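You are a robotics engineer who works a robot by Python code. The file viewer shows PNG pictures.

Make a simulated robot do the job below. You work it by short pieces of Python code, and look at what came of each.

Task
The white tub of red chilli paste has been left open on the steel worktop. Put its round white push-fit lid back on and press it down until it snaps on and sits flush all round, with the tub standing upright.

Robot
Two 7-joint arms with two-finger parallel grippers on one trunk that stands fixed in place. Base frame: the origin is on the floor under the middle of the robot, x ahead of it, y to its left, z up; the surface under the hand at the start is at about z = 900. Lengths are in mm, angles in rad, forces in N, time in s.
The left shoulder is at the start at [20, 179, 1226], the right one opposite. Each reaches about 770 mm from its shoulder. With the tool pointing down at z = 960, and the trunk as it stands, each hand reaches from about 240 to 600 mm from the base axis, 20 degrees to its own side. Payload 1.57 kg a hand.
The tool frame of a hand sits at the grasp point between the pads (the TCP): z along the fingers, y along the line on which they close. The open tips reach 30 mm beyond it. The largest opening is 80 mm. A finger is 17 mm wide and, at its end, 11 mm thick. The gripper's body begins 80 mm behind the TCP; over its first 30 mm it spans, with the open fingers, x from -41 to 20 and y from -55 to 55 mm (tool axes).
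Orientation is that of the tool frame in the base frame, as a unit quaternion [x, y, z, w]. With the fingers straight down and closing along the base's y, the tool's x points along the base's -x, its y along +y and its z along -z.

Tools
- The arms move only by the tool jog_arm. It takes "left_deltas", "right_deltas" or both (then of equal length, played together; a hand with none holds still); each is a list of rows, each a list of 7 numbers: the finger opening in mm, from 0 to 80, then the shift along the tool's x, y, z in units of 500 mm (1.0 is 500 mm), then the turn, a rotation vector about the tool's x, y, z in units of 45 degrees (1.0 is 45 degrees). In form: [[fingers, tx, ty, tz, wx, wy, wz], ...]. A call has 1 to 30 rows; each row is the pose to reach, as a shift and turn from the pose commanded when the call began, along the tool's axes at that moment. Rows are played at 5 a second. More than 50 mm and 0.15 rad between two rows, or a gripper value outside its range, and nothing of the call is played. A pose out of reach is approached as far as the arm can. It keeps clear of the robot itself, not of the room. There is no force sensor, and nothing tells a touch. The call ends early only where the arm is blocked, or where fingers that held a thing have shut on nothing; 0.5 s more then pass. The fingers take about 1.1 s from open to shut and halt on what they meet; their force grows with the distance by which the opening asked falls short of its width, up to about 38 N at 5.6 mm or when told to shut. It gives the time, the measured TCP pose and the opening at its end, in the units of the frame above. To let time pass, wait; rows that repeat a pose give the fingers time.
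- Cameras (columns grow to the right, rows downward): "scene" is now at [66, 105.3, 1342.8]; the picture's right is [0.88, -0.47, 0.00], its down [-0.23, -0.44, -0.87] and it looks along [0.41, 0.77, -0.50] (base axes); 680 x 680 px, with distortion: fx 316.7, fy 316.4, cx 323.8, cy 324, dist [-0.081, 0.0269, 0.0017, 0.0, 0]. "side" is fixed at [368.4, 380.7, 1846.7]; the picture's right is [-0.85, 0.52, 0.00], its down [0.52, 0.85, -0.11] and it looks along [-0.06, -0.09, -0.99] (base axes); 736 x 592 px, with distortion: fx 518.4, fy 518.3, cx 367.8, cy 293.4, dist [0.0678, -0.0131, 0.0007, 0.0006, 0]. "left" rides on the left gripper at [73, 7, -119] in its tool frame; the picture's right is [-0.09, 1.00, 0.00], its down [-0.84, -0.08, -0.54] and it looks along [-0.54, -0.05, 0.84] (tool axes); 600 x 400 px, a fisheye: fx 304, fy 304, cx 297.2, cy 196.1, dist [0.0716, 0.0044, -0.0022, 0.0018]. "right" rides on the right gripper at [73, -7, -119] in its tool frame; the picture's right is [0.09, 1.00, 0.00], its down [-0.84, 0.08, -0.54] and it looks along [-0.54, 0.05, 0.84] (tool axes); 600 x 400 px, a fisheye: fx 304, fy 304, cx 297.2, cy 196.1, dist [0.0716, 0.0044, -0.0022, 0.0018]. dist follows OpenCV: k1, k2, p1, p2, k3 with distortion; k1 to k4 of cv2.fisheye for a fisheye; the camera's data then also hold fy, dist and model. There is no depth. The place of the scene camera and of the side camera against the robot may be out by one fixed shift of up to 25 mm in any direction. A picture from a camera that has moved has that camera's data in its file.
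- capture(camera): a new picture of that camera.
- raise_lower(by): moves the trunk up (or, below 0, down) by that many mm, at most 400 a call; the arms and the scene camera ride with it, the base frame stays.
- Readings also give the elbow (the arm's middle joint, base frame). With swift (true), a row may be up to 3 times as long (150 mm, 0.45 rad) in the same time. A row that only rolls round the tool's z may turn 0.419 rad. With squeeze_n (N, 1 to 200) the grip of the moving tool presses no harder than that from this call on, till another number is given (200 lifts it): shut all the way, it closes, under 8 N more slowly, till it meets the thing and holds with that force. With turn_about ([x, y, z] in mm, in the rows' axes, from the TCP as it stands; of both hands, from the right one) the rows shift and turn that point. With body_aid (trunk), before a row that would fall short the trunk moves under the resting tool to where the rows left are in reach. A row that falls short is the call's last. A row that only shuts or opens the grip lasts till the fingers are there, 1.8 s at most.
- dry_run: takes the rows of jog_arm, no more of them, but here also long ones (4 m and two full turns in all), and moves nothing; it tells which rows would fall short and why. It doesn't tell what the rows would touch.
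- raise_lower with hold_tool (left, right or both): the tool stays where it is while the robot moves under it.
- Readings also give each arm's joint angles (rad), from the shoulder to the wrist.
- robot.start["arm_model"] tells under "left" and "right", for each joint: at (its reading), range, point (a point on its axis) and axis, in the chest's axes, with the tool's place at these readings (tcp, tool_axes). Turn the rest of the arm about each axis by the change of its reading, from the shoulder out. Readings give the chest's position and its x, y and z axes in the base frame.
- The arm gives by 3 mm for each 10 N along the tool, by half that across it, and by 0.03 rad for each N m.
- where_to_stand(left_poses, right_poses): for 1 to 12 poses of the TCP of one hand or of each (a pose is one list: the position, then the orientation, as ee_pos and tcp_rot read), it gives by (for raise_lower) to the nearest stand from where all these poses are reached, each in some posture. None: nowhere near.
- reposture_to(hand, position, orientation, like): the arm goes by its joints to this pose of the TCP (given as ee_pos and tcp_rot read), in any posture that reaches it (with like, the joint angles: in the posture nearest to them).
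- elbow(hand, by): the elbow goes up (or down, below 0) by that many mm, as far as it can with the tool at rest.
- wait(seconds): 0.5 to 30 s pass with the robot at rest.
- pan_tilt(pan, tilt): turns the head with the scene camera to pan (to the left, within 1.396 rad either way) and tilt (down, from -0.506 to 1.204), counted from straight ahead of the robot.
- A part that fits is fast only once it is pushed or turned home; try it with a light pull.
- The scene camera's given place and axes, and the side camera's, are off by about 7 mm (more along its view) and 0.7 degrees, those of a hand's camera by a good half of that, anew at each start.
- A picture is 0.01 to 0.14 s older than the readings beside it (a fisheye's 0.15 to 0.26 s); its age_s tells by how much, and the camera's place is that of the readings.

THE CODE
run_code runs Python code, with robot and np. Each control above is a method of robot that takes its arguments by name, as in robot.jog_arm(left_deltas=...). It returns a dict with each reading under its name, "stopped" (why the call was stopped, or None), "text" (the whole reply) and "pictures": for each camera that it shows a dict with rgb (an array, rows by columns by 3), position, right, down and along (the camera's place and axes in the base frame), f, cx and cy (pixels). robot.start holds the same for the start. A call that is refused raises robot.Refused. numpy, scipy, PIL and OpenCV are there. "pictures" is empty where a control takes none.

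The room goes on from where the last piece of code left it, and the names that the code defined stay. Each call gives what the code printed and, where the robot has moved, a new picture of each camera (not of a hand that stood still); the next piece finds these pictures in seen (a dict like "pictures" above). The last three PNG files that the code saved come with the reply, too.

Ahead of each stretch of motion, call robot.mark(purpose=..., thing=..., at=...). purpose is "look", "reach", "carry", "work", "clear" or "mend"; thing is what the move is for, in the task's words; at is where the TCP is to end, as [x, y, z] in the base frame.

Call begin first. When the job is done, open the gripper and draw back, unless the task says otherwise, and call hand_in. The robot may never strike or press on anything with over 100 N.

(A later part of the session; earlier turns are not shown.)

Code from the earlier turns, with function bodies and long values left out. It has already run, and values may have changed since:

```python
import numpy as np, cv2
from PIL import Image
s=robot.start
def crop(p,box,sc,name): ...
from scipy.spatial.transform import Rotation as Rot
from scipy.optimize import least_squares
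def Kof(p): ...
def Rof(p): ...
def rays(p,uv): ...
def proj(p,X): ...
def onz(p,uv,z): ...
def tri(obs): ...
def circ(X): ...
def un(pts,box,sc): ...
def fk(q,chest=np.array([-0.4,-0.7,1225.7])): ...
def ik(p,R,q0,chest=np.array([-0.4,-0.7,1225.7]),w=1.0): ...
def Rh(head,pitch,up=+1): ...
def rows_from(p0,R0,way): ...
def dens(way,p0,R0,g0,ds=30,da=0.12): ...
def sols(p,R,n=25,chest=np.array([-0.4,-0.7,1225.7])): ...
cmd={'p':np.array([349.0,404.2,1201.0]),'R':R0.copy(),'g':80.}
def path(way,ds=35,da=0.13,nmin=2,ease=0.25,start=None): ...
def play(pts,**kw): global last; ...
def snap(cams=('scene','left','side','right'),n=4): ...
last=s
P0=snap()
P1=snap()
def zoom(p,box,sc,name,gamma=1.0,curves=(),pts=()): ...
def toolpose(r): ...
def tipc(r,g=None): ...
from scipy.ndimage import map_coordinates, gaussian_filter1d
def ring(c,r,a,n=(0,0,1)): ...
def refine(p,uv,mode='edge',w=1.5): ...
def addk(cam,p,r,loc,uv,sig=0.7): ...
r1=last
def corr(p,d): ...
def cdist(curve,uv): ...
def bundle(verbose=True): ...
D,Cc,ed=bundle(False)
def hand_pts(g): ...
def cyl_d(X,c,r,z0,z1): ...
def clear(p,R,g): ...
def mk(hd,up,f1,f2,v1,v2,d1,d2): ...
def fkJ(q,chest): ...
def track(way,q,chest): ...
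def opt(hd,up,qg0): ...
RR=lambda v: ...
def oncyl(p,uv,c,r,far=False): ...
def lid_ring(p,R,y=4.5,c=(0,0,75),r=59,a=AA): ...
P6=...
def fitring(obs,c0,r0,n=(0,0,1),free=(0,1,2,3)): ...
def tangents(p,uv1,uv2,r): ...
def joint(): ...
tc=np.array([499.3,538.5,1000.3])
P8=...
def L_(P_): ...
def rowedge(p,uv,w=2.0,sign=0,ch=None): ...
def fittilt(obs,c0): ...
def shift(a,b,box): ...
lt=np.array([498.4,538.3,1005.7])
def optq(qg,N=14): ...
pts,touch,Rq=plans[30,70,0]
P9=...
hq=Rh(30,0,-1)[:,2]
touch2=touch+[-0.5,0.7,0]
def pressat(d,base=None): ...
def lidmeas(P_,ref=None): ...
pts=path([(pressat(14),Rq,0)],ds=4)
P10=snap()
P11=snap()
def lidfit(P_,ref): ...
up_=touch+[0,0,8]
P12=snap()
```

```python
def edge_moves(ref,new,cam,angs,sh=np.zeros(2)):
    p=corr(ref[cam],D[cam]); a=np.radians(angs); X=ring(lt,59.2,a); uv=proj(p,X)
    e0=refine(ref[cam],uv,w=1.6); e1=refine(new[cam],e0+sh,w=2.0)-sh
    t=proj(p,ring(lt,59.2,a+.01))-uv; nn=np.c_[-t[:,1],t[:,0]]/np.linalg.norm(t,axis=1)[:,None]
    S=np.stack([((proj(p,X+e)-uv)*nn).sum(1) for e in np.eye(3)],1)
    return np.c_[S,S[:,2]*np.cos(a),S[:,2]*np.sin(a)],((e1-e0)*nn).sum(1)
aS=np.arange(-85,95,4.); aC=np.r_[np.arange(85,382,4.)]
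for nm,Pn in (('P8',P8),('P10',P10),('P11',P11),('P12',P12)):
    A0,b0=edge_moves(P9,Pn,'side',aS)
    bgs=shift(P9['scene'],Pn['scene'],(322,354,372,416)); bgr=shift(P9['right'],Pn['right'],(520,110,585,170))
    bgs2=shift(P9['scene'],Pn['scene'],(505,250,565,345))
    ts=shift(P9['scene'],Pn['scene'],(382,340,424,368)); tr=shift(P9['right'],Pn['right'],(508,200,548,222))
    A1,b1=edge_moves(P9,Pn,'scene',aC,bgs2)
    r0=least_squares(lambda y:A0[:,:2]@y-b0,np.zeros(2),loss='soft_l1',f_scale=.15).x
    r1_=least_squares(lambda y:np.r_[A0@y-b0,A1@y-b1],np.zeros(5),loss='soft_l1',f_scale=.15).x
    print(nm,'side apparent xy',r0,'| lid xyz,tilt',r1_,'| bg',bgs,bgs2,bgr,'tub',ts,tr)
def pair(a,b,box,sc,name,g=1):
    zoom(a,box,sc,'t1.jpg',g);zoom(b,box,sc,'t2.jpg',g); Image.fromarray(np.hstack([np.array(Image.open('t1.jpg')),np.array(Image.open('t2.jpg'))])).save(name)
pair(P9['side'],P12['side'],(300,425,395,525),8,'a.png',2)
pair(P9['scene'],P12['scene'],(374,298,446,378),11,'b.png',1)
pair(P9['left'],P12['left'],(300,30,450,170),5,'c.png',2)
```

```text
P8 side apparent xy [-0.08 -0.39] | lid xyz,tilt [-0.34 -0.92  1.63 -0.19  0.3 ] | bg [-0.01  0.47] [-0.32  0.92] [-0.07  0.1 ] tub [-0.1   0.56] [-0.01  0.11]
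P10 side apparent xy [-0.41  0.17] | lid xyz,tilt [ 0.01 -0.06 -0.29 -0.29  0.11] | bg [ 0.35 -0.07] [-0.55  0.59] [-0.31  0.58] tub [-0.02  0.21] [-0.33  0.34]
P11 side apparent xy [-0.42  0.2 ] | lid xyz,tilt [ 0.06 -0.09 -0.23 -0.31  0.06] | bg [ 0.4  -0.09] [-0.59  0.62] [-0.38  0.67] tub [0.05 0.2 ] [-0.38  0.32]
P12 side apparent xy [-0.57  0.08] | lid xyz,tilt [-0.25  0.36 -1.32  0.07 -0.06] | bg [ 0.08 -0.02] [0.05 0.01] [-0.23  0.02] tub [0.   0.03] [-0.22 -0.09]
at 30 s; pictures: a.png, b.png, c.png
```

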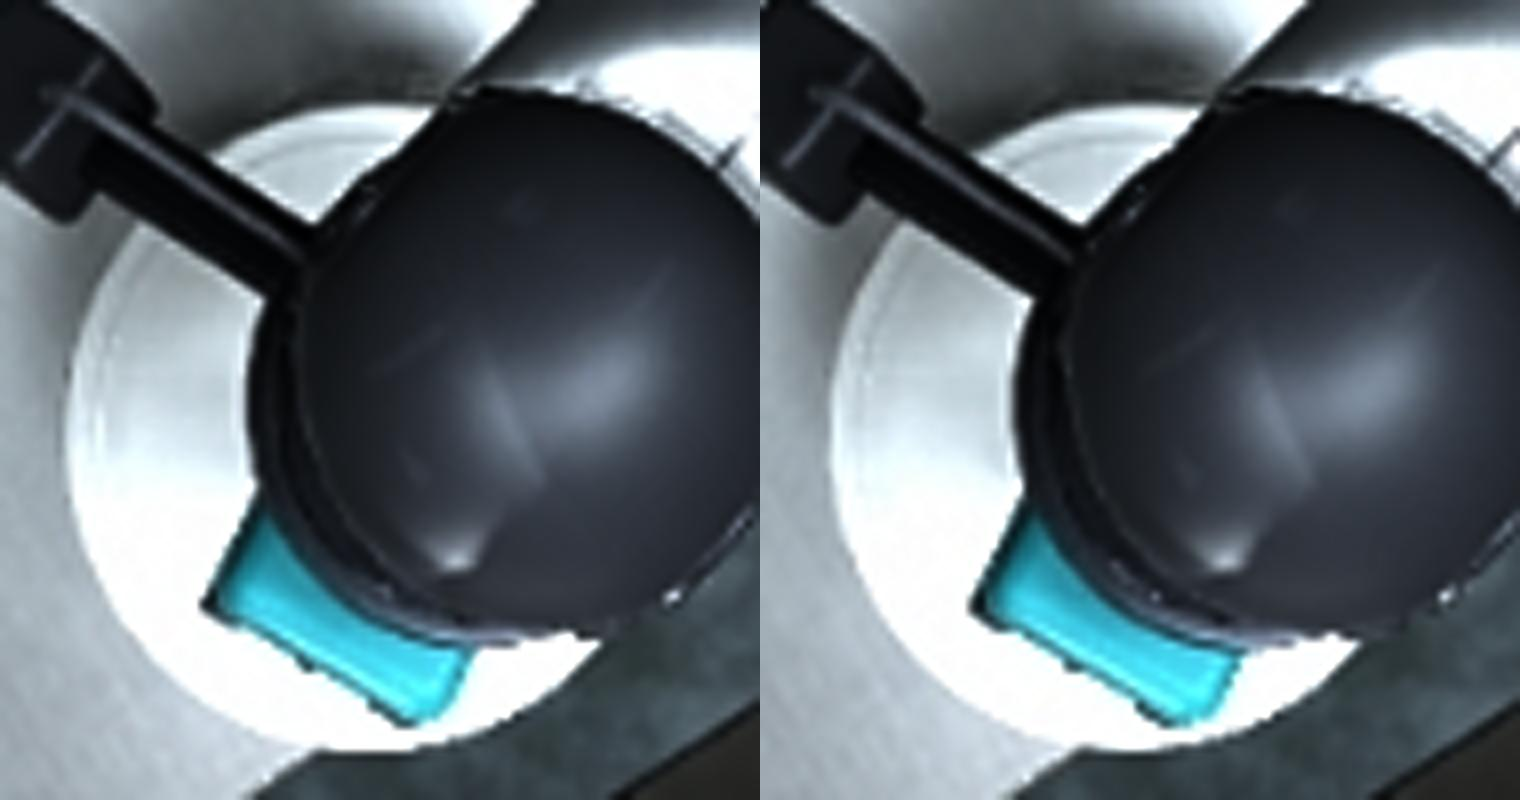

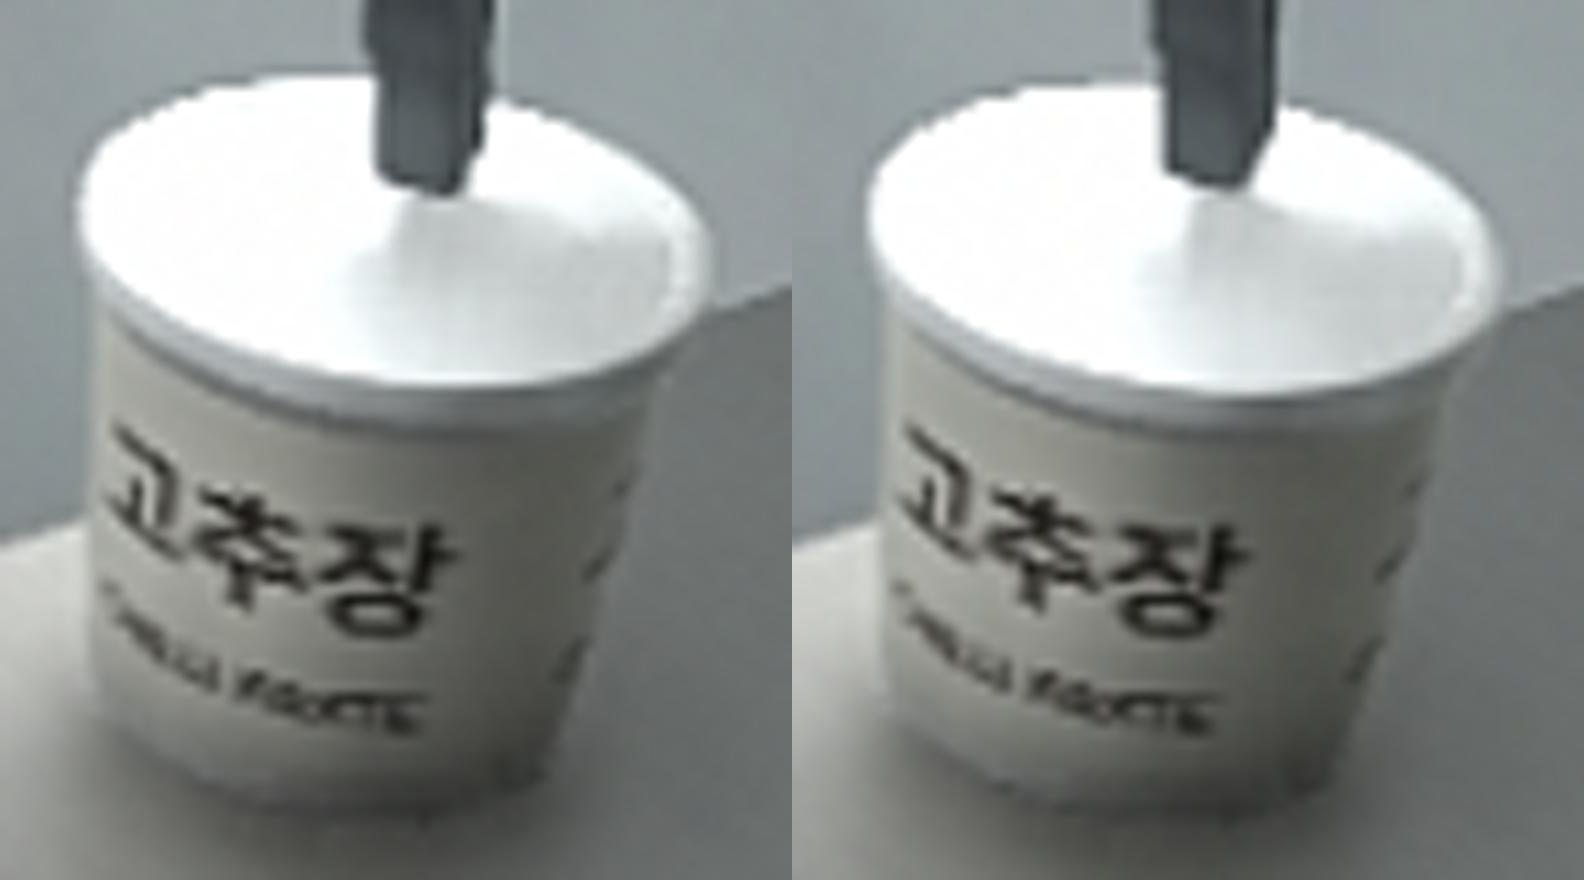

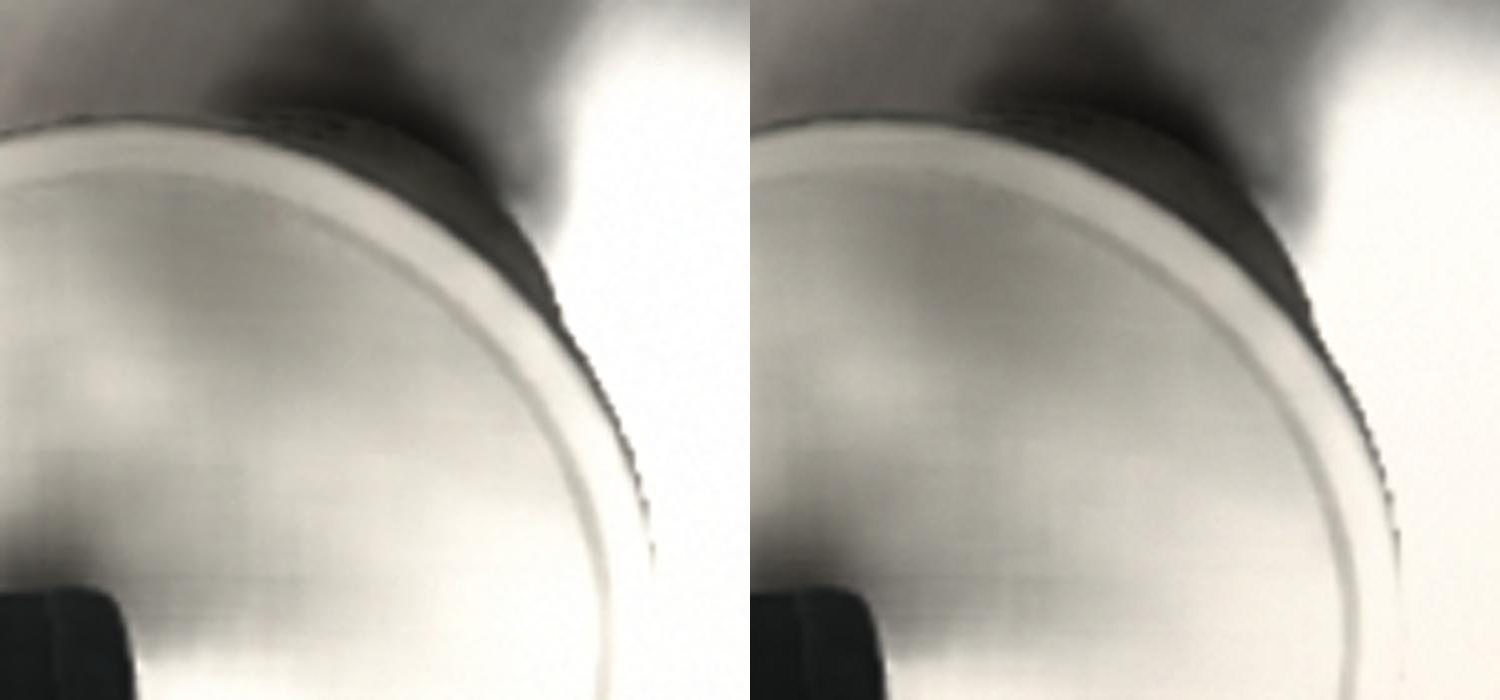

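```python
base=rowedge(P6['left'],[(490,68),(500,85),(505,105),(507,130),(503,155),(494,172)],w=2.5)
print('base',fitring([(L_(P6),base)],[tc[0],tc[1],899.5],48,free=(3,)))
def mshift(a,b,mask,sig=1.2):
    A=cv2.GaussianBlur(a['rgb'].mean(2).astype(np.float32),(0,0),sig);B=cv2.GaussianBlur(b['rgb'].mean(2).astype(np.float32),(0,0),sig)
    v,u=np.nonzero(mask); u0,v0=u.min()-6,v.min()-6; Bc=B[v0:v.max()+7,u0:u.max()+7].astype(float)
    r=least_squares(lambda y:map_coordinates(Bc,[v-v0+y[1],u-u0+y[0]],order=3)*(1+y[2])+y[3]-A[v,u],np.zeros(4),loss='soft_l1',f_scale=2); return r.x[:2]
for cam in ('scene','right'):
    p=corr(P9[cam],D[cam]); H,W=p['rgb'].shape[:2]
    def mk_(X,t):
        m=np.zeros((H,W),np.uint8); cv2.polylines(m,[proj(p,X).round().astype(np.int32)],False,1,t); return m
    ml=mk_(ring(lt,59.2,np.radians(np.arange(85,380,3.))),3)
    mt=sum(mk_(ring([tc[0],tc[1],z],53,np.radians(np.arange(175,270,3.))),4) for z in range(925,980,5))
    dzp=(proj(p,lt+[0,0,1])-proj(p,lt))[0]
    for nm,a,b in (('9>10',P9,P10),('10>11',P10,P11),('11>12',P11,P12),('10>12',P10,P12),('9>12',P9,P12),('8>9',P8,P9)):
        d=mshift(a[cam],b[cam],ml)-mshift(a[cam],b[cam],mt); print(cam,nm,d,'dz',round(d@dzp/(dzp@dzp),2))
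```

```text
base (array([499.3 , 538.5 , 899.5 ,  50.39]), np.float64(2.26))
scene 9>10 [-0.28  0.5 ] dz -1.27
scene 10>11 [0.01 0.02] dz -0.04
scene 11>12 [0.13 0.01] dz 0.04
scene 10>12 [0.14 0.03] dz -0.02
scene 9>12 [-0.16  0.5 ] dz -1.23
scene 8>9 [-0.98 -0.34] dz 0.44
right 9>10 [-0.31 -0.44] dz -1.25
right 10>11 [-0.01 -0.03] dz -0.08
right 11>12 [0.12 0.1 ] dz 0.35
right 10>12 [0.11 0.06] dz 0.26
right 9>12 [-0.21 -0.41] dz -1.05
right 8>9 [ 0.72 -0.21] dz 0.7
at 30 s; pictures: none, as the robot has not moved
```

```python
cp_=[];cR=[]
for r,p in ((s,P0['left']),(r1,P1['left'])):
    t,R=toolpose(r); q=corr(p,D['left']); cp_.append(R.T@(q['position']-t)); cR.append(R.T@Rof(q))
cp_=np.mean(cp_,0); cR=Rot.from_matrix(cR).mean().as_matrix()
def camcmd(p,t,R):
    q=dict(p); q['position']=t+R@cp_; q['right'],q['down'],q['along']=(R@cR).T; return q
pc=camcmd(P12['left'],cmd['p'],cmd['R'])
e12=refine(P12['left'],un([(349,460),(358,375),(395,290),(460,218),(550,163),(690,137),(800,149),(900,195),(990,262),(1060,340),(1010,800),(930,848),(820,869),(480,742),(420,680),(375,595),(355,530)],(150,20),4),w=1)
f12,e=fitring([(pc,e12)],lt,59.2,free=(0,1,2)); print(f12,e, fitring([(pc,e12)],lt-[0,0,1.2],59.2,free=(0,1,3)))
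Rk=Rh(30,50,-1); nose=np.array([0,-8,27.])
def kp(r_,z,R=Rk,c=None): return np.r_[cc[:2],z]-hq*(r_+3)-R@nose
cc=np.array([498.3,538.5,0])
w=[(kp(52,1022,Rh(30,57,-1)),Rh(30,57,-1),0),(kp(66,1006,Rh(30,52,-1)),Rh(30,52,-1),0),(kp(64,989),Rk,0)]
ptsk=path(w,ds=14,da=.1)
print(robot.dry_run(left_deltas=rows_from(cmd['p'],cmd['R'],ptsk+[(kp(56.8,989),Rk,0),(kp(56.8,996),Rk,0),(kp(120,1080),Rk,60)]))['text'])
fp=np.array([(0,y,z) for y in np.linspace(-11,11,12) for z in np.linspace(0,30,16)])
print([round(cyl_d(p+fp@R_.T,cc,59.3,995.5,1004.6),1) for p,R_,g in ptsk],np.min([clear(*w) for w in ptsk],0))
```

```text
[ 496.3   541.69 1002.46   59.2 ] 0.3 (array([ 496.29,  540.5 , 1004.5 ,   58.42]), np.float64(0.3))
every row is in reach
[np.float64(8.0), np.float64(7.9), np.float64(7.7), np.float64(7.3), np.float64(6.6), np.float64(5.9), np.float64(10.1), np.float64(8.1), np.float64(5.2), np.float64(5.1), np.float64(7.1)] [ 77.49 165.04  61.69   7.36 113.36]
at 30 s; pictures: scene, side
```

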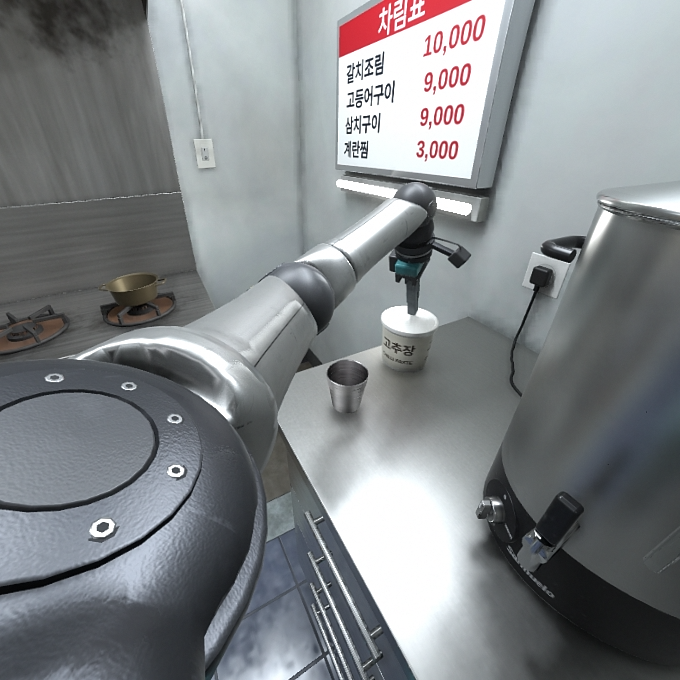

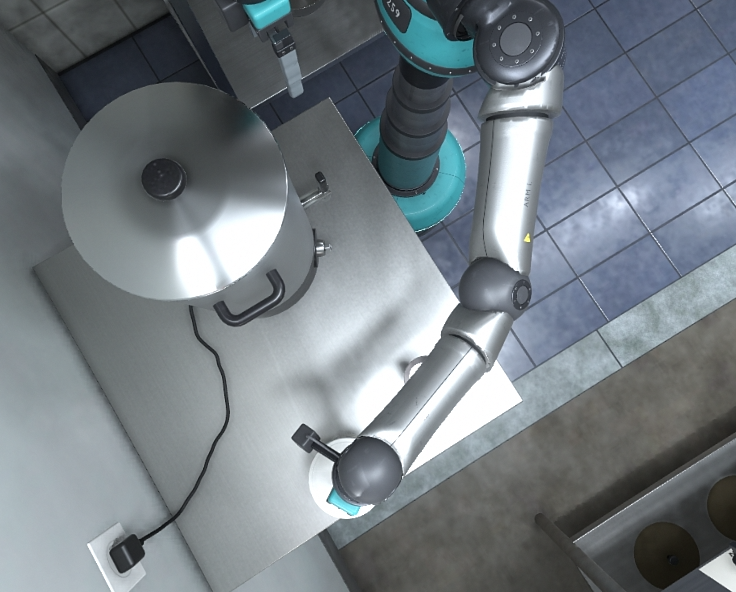

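```python
cc=np.array([497.6,539.2,0])
w=[(kp(50,1027,Rh(30,58,-1)),Rh(30,58,-1),0),(kp(70,1008,Rh(30,52,-1)),Rh(30,52,-1),0),(kp(66,991),Rk,0),(kp(56.6,988),Rk,0)]
ptsk=path(w,ds=14,da=.1)
print([round(float(cyl_d(p+fp@R_.T,cc,59.3,995.5,1004.6)),1) for p,R_,g in ptsk])
robot.mark(purpose='reach',thing='round white push-fit lid',at=[float(v) for v in w[-1][0]])
play(ptsk); P13=snap(); r13=last
zoom(P13['left'],(130,20,430,280),4,'a.png',1)
zoom(P13['right'],(490,180,590,280),9,'b.png',1)
print(shift(P12['right'],P13['right'],(500,215,520,245)))
```

```text
[8.1, 8.4, 8.8, 9.1, 9.4, 10.2, 14.4, 13.2, 9.4, 7.1, 5.0, 2.1]
12 rows; stopped None t 32.3 pos [426.2, 497.7, 1003.5] err [ 0.55  0.04 -0.04] roterr mrad [-0.73  3.52 -1.5 ] gap 0.0 q [0.248, 1.567, -0.457, 1.822, 0.915, -0.927, 2.609] el [49.8, 470.8, 1218.5] chest [1.5, 1.4, 1227.0]
[0.05 0.03]
at 32 s; pictures: scene, left, side, a.png, b.png
```

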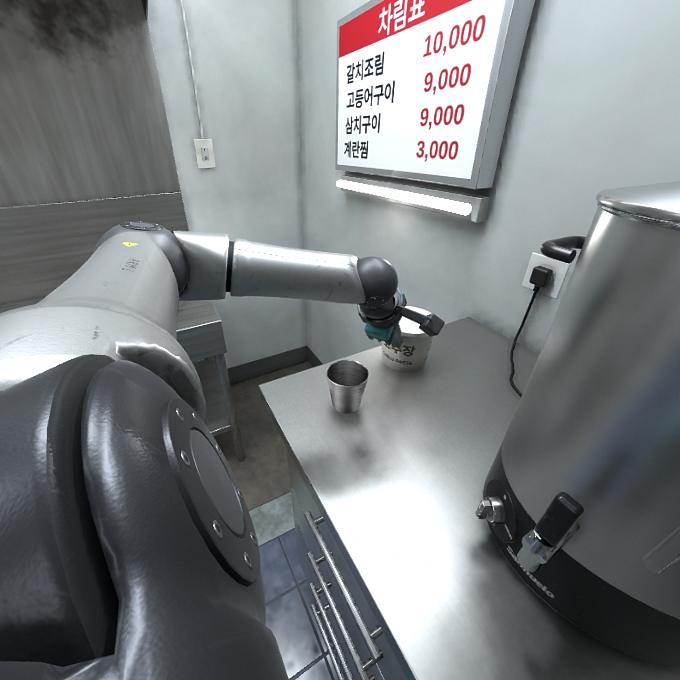

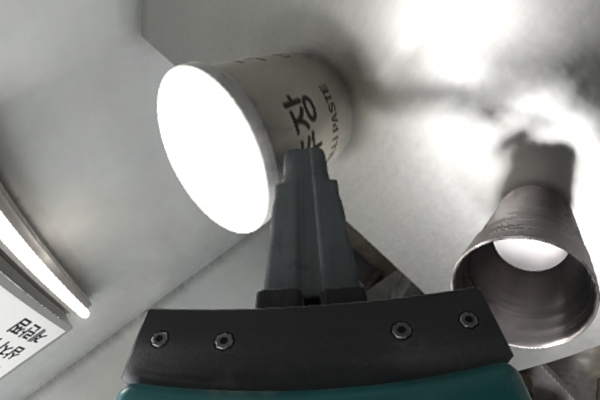

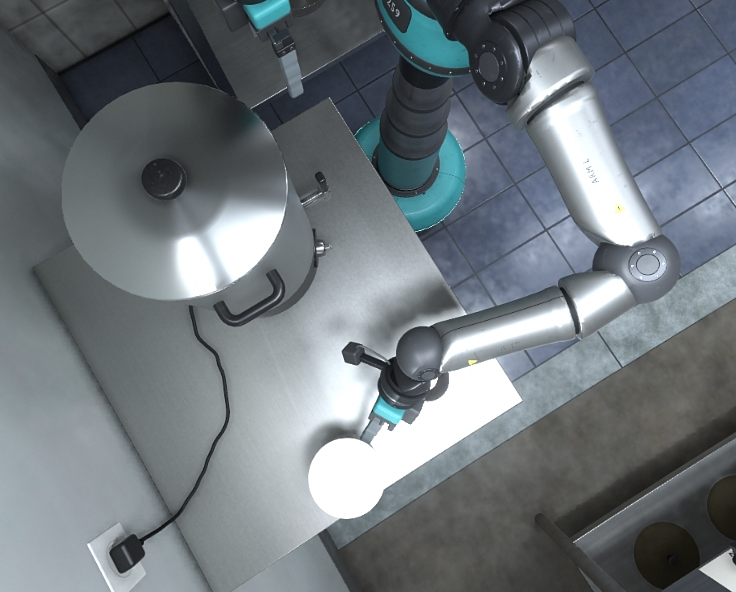

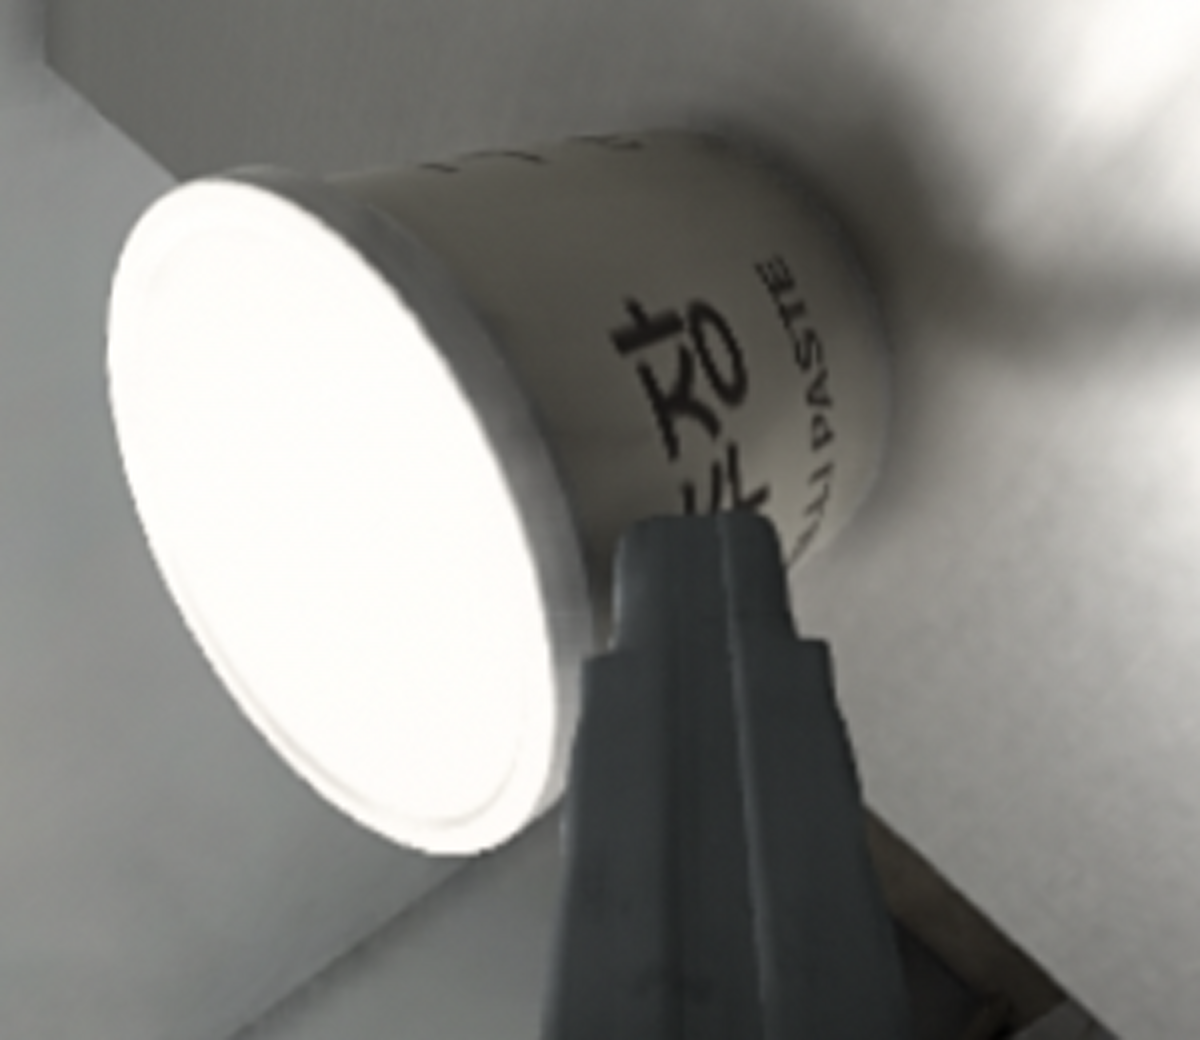

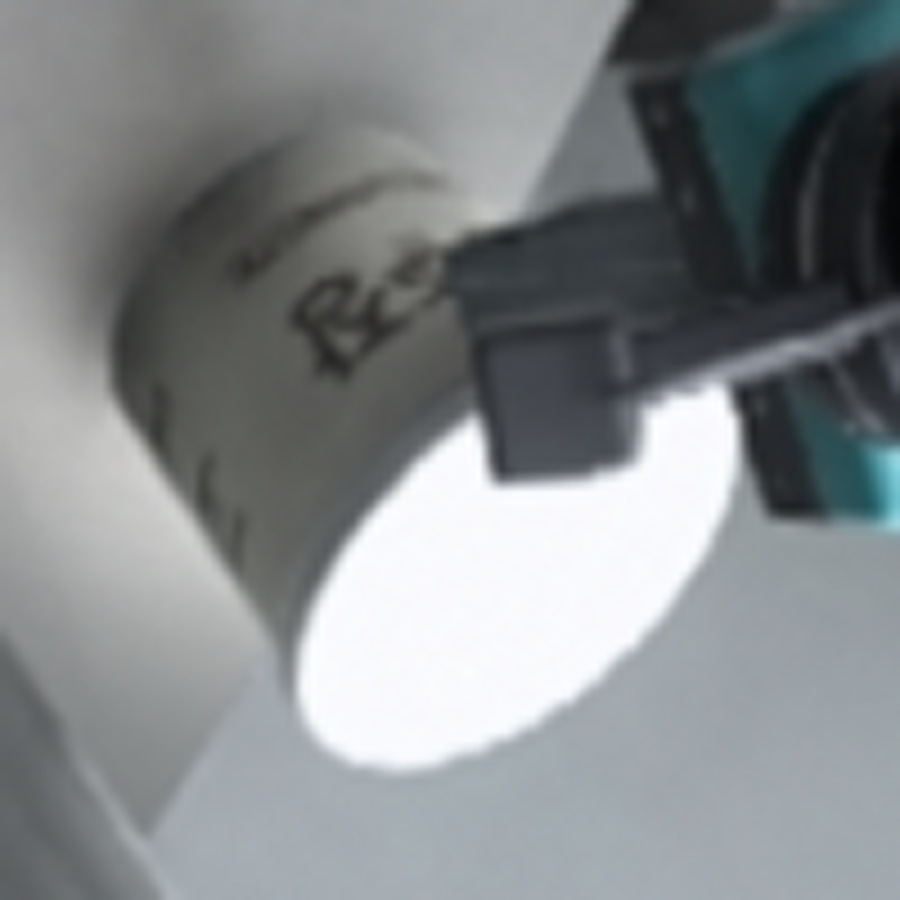

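```python
tg=kp(56.6,995.5)
robot.mark(purpose='work',thing='round white push-fit lid',at=[float(v) for v in tg])
play(path([(tg,Rk,0)],ds=3.5)); P14=snap(); r14=last
pair(P13['left'],P14['left'],(150,40,370,250),4,'a.png',.7)
pair(P13['right'],P14['right'],(490,180,590,280),8,'b.png',1)
A0,b0=edge_moves(P13,P14,'side',np.arange(-120,110,4.))
print('lid apparent xy',least_squares(lambda y:A0[:,:2]@y-b0,np.zeros(2),loss='soft_l1',f_scale=.15).x)
print('tub text shift right cam',shift(P13['right'],P14['right'],(512,203,536,224)))
```

```text
5 rows; stopped None t 33.6 pos [426.0, 498.0, 1009.2] err [ 0.35  0.34 -1.84] roterr mrad [-2.35  4.46 -1.84] gap 0.0 q [0.255, 1.578, -0.45, 1.829, 0.934, -0.937, 2.602] el [45.5, 472.2, 1222.9] chest [1.7, 1.5, 1227.0]
lid apparent xy [0.91 0.71]
tub text shift right cam [0.21 0.18]
at 34 s; pictures: scene, left, side, a.png, b.png
```

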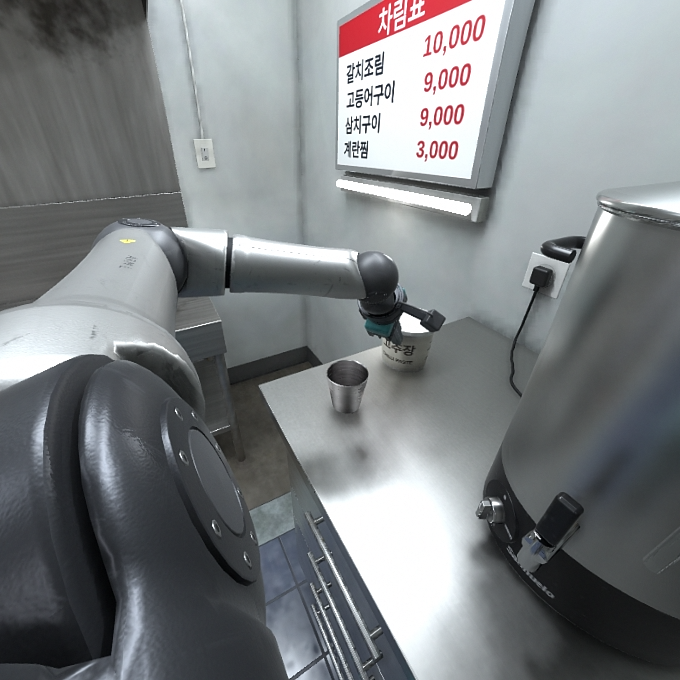

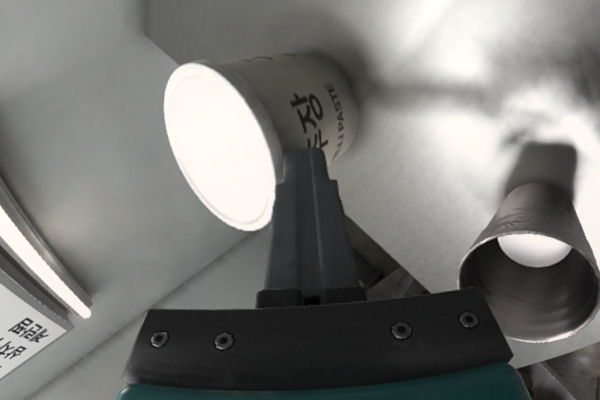

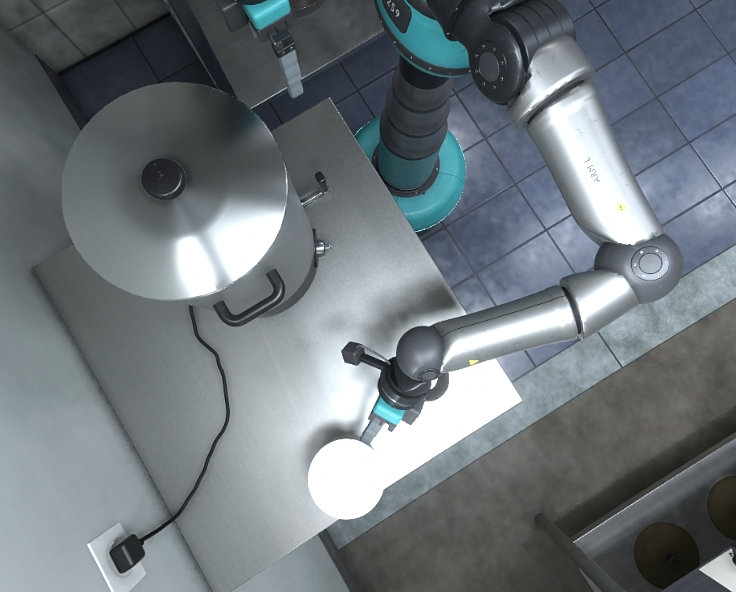

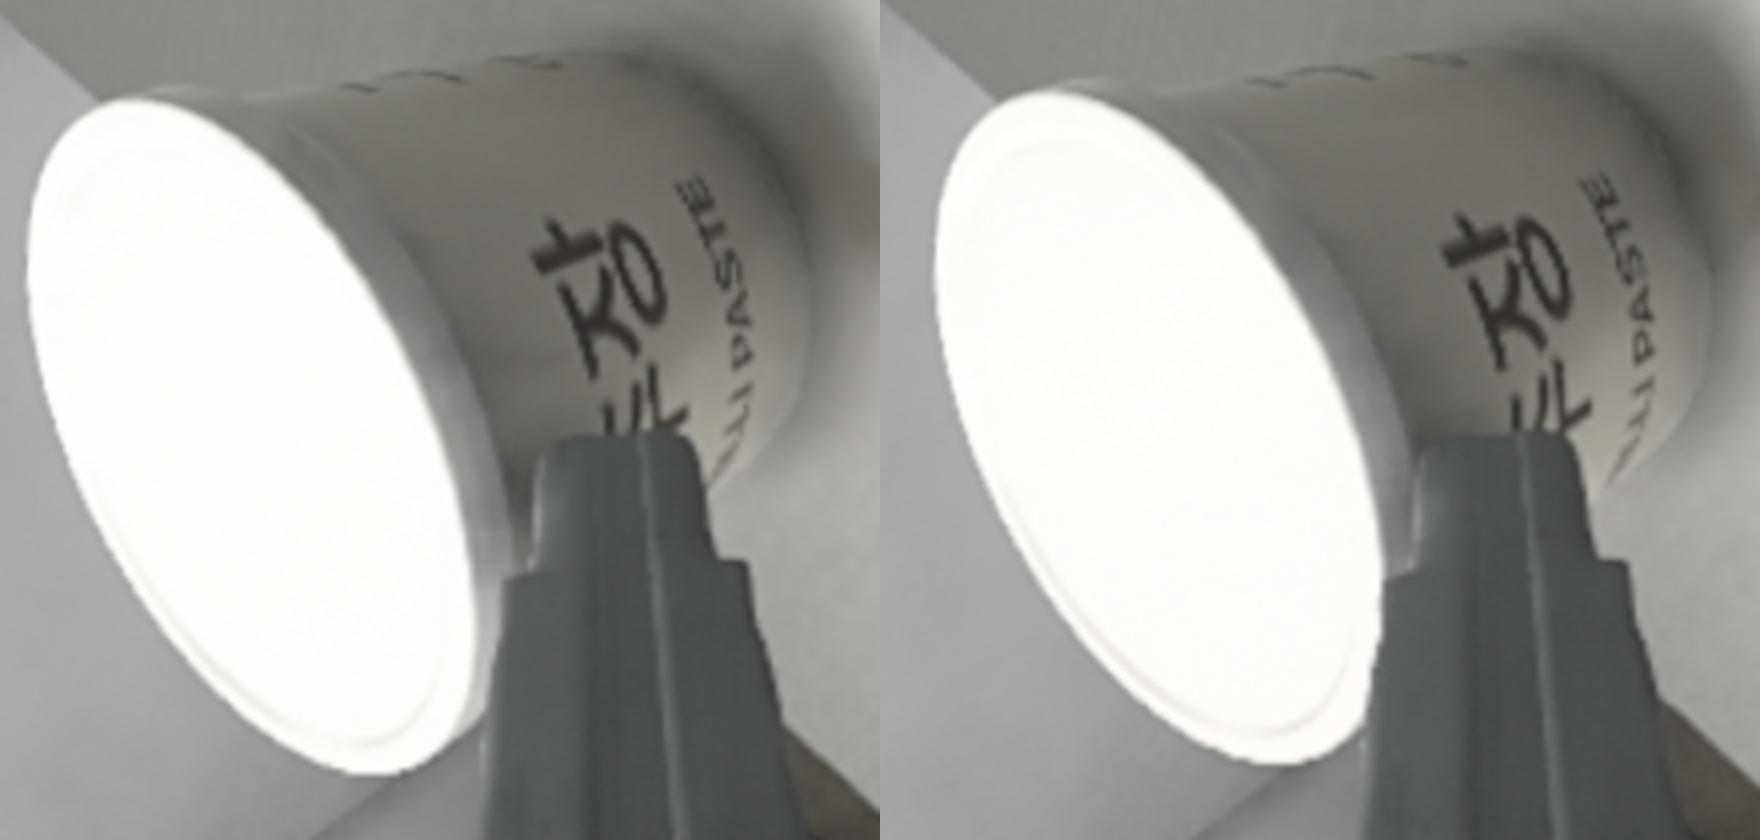

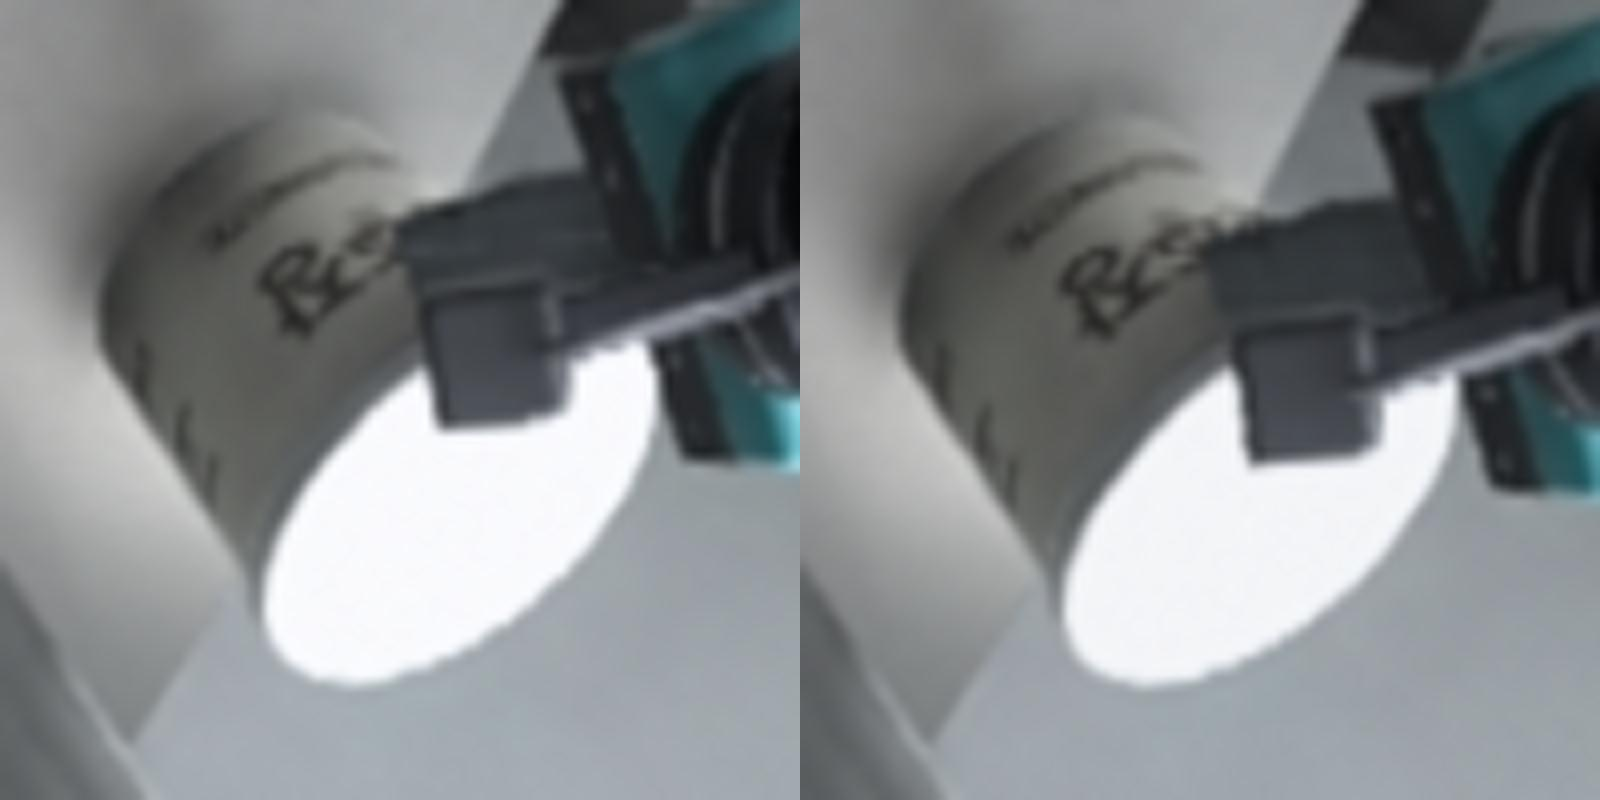

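```python
w=[(kp(68,996),Rk,0),(kp(100,1035),Rk,10),(kp(135,1110),Rk,80)]
pts=path(w,ds=22)
pts=[(p,R_,(0 if g<12 else g)) for p,R_,g in pts]
print([(clear(*q)[2:4].round().tolist(),round(q[2])) for q in pts])
r=robot.dry_run(left_deltas=rows_from(cmd['p'],cmd['R'],pts)); print(r['text'])
if r['text'].startswith('every'):
    robot.mark(purpose='clear',thing='white tub of red chilli paste',at=[float(v) for v in w[-1][0]])
    play(pts); P15=snap()
    for cam in ('scene','right'):
        p=corr(P9[cam],D[cam]); H,W=p['rgb'].shape[:2]
        ml=mk_(ring(lt,59.2,np.radians(np.arange(85,380,3.))),3)
        mt=sum(mk_(ring([tc[0],tc[1],z],53,np.radians(np.arange(175,270,3.))),4) for z in range(925,980,5))
        dzp=(proj(p,lt+[0,0,1])-proj(p,lt))[0]
        for nm,a,b in (('8>15',P8,P15),('9>15',P9,P15),('12>15',P12,P15)):
            d=mshift(a[cam],b[cam],ml)-mshift(a[cam],b[cam],mt); print(cam,nm,d,'dz',round(d@dzp/(dzp@dzp),2))
    lidfit(P15,P8)
    pair(P8['scene'],P15['scene'],(374,298,446,378),11,'b.png',1)
    zoom(P15['left'],(130,0,430,260),4,'a.png',.8)
```

```text
[([68.0, 7.0], 0), ([62.0, 20.0], 0), ([63.0, 37.0], 0), ([66.0, 56.0], 0), ([67.0, 76.0], 20), ([75.0, 96.0], 35), ([86.0, 118.0], 56), ([94.0, 134.0], 72), ([98.0, 141.0], 80)]
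every row is in reach
9 rows; stopped None t 35.8 pos [357.1, 458.1, 1125.8] err [-0.65 -0.36  0.26] roterr mrad [-1.66 -1.86  0.91] gap 79.7 q [0.419, 2.119, -0.557, 2.169, 1.283, -0.829, 2.73] el [-13.5, 435.3, 1364.6] chest [1.6, 1.4, 1226.7]
scene 8>15 [-0.4   0.45] dz -1.2
scene 9>15 [0.76 0.86] dz -1.73
scene 12>15 [0.85 0.35] dz -0.51
right 8>15 [ 0.07 -0.73] dz -1.18
right 9>15 [-0.71 -0.45] dz -1.86
right 12>15 [-0.48 -0.06] dz -0.84
dz, edge tilt x,y (mm) [-0.74  0.28 -0.19]
at 36 s; pictures: scene, left, side, b.png, a.png
```

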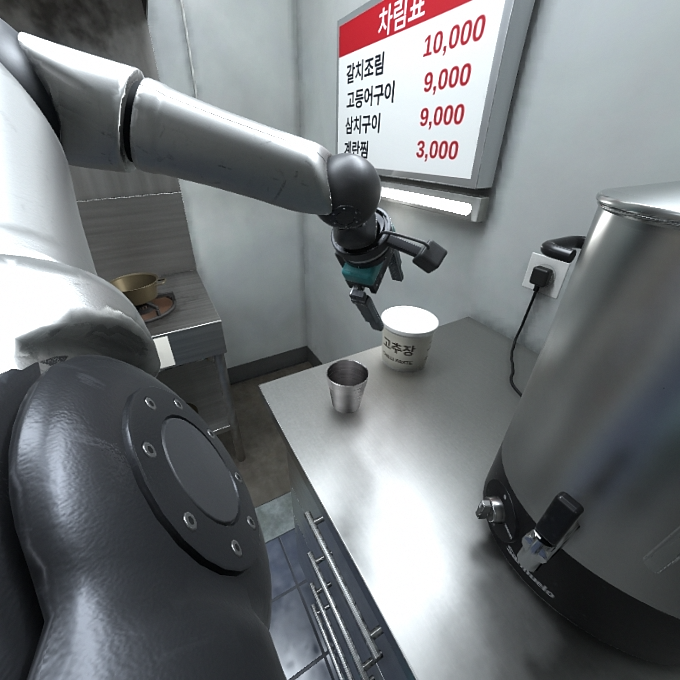

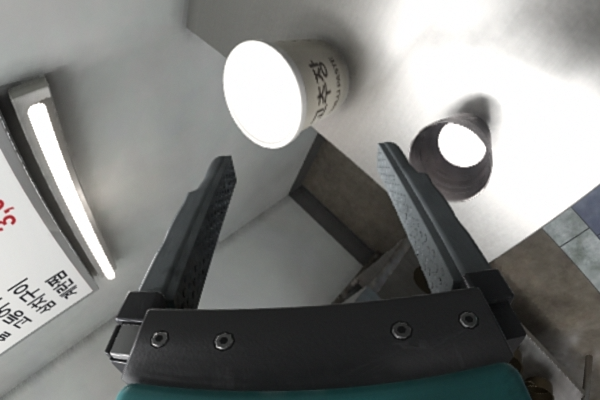

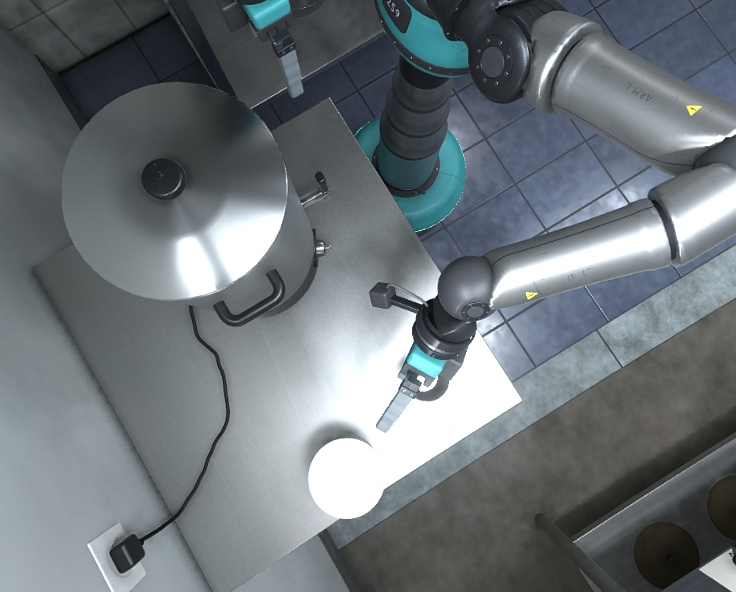

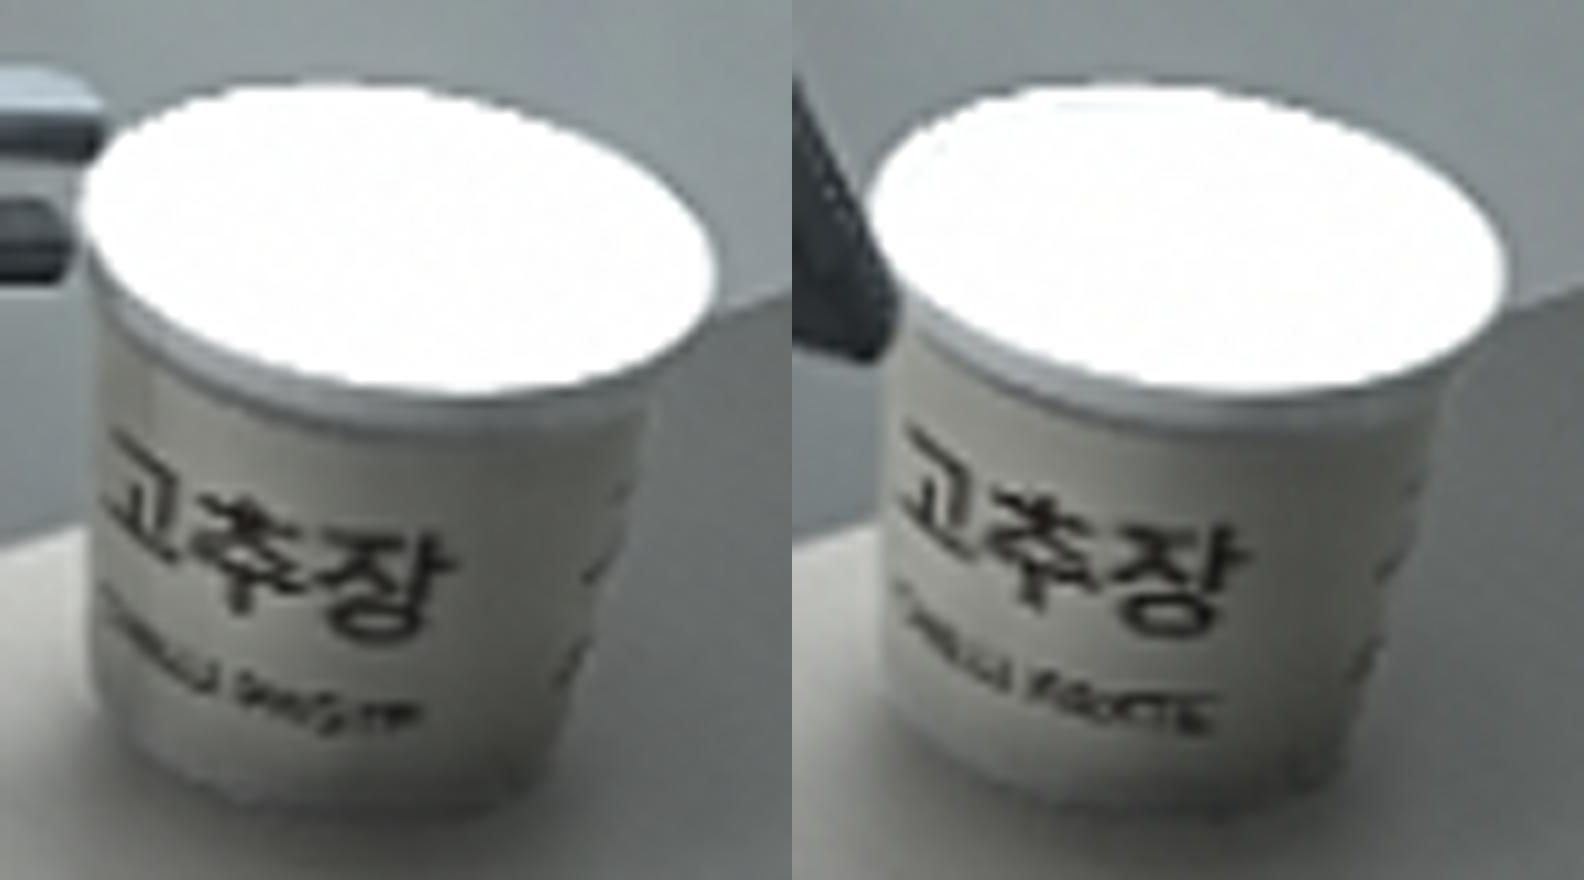

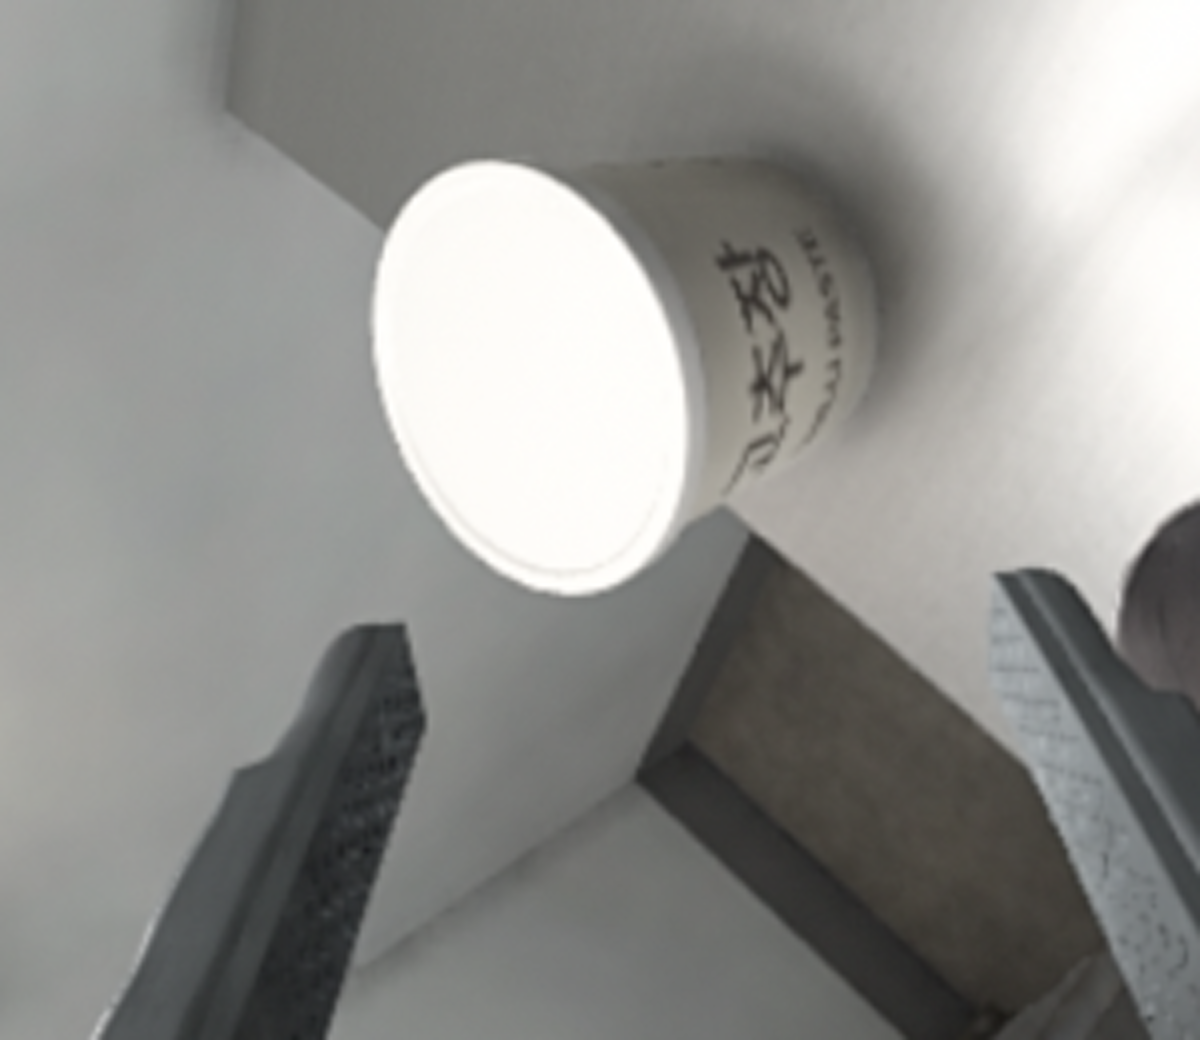

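Request:
hand_in()

```text
Handed in.
```

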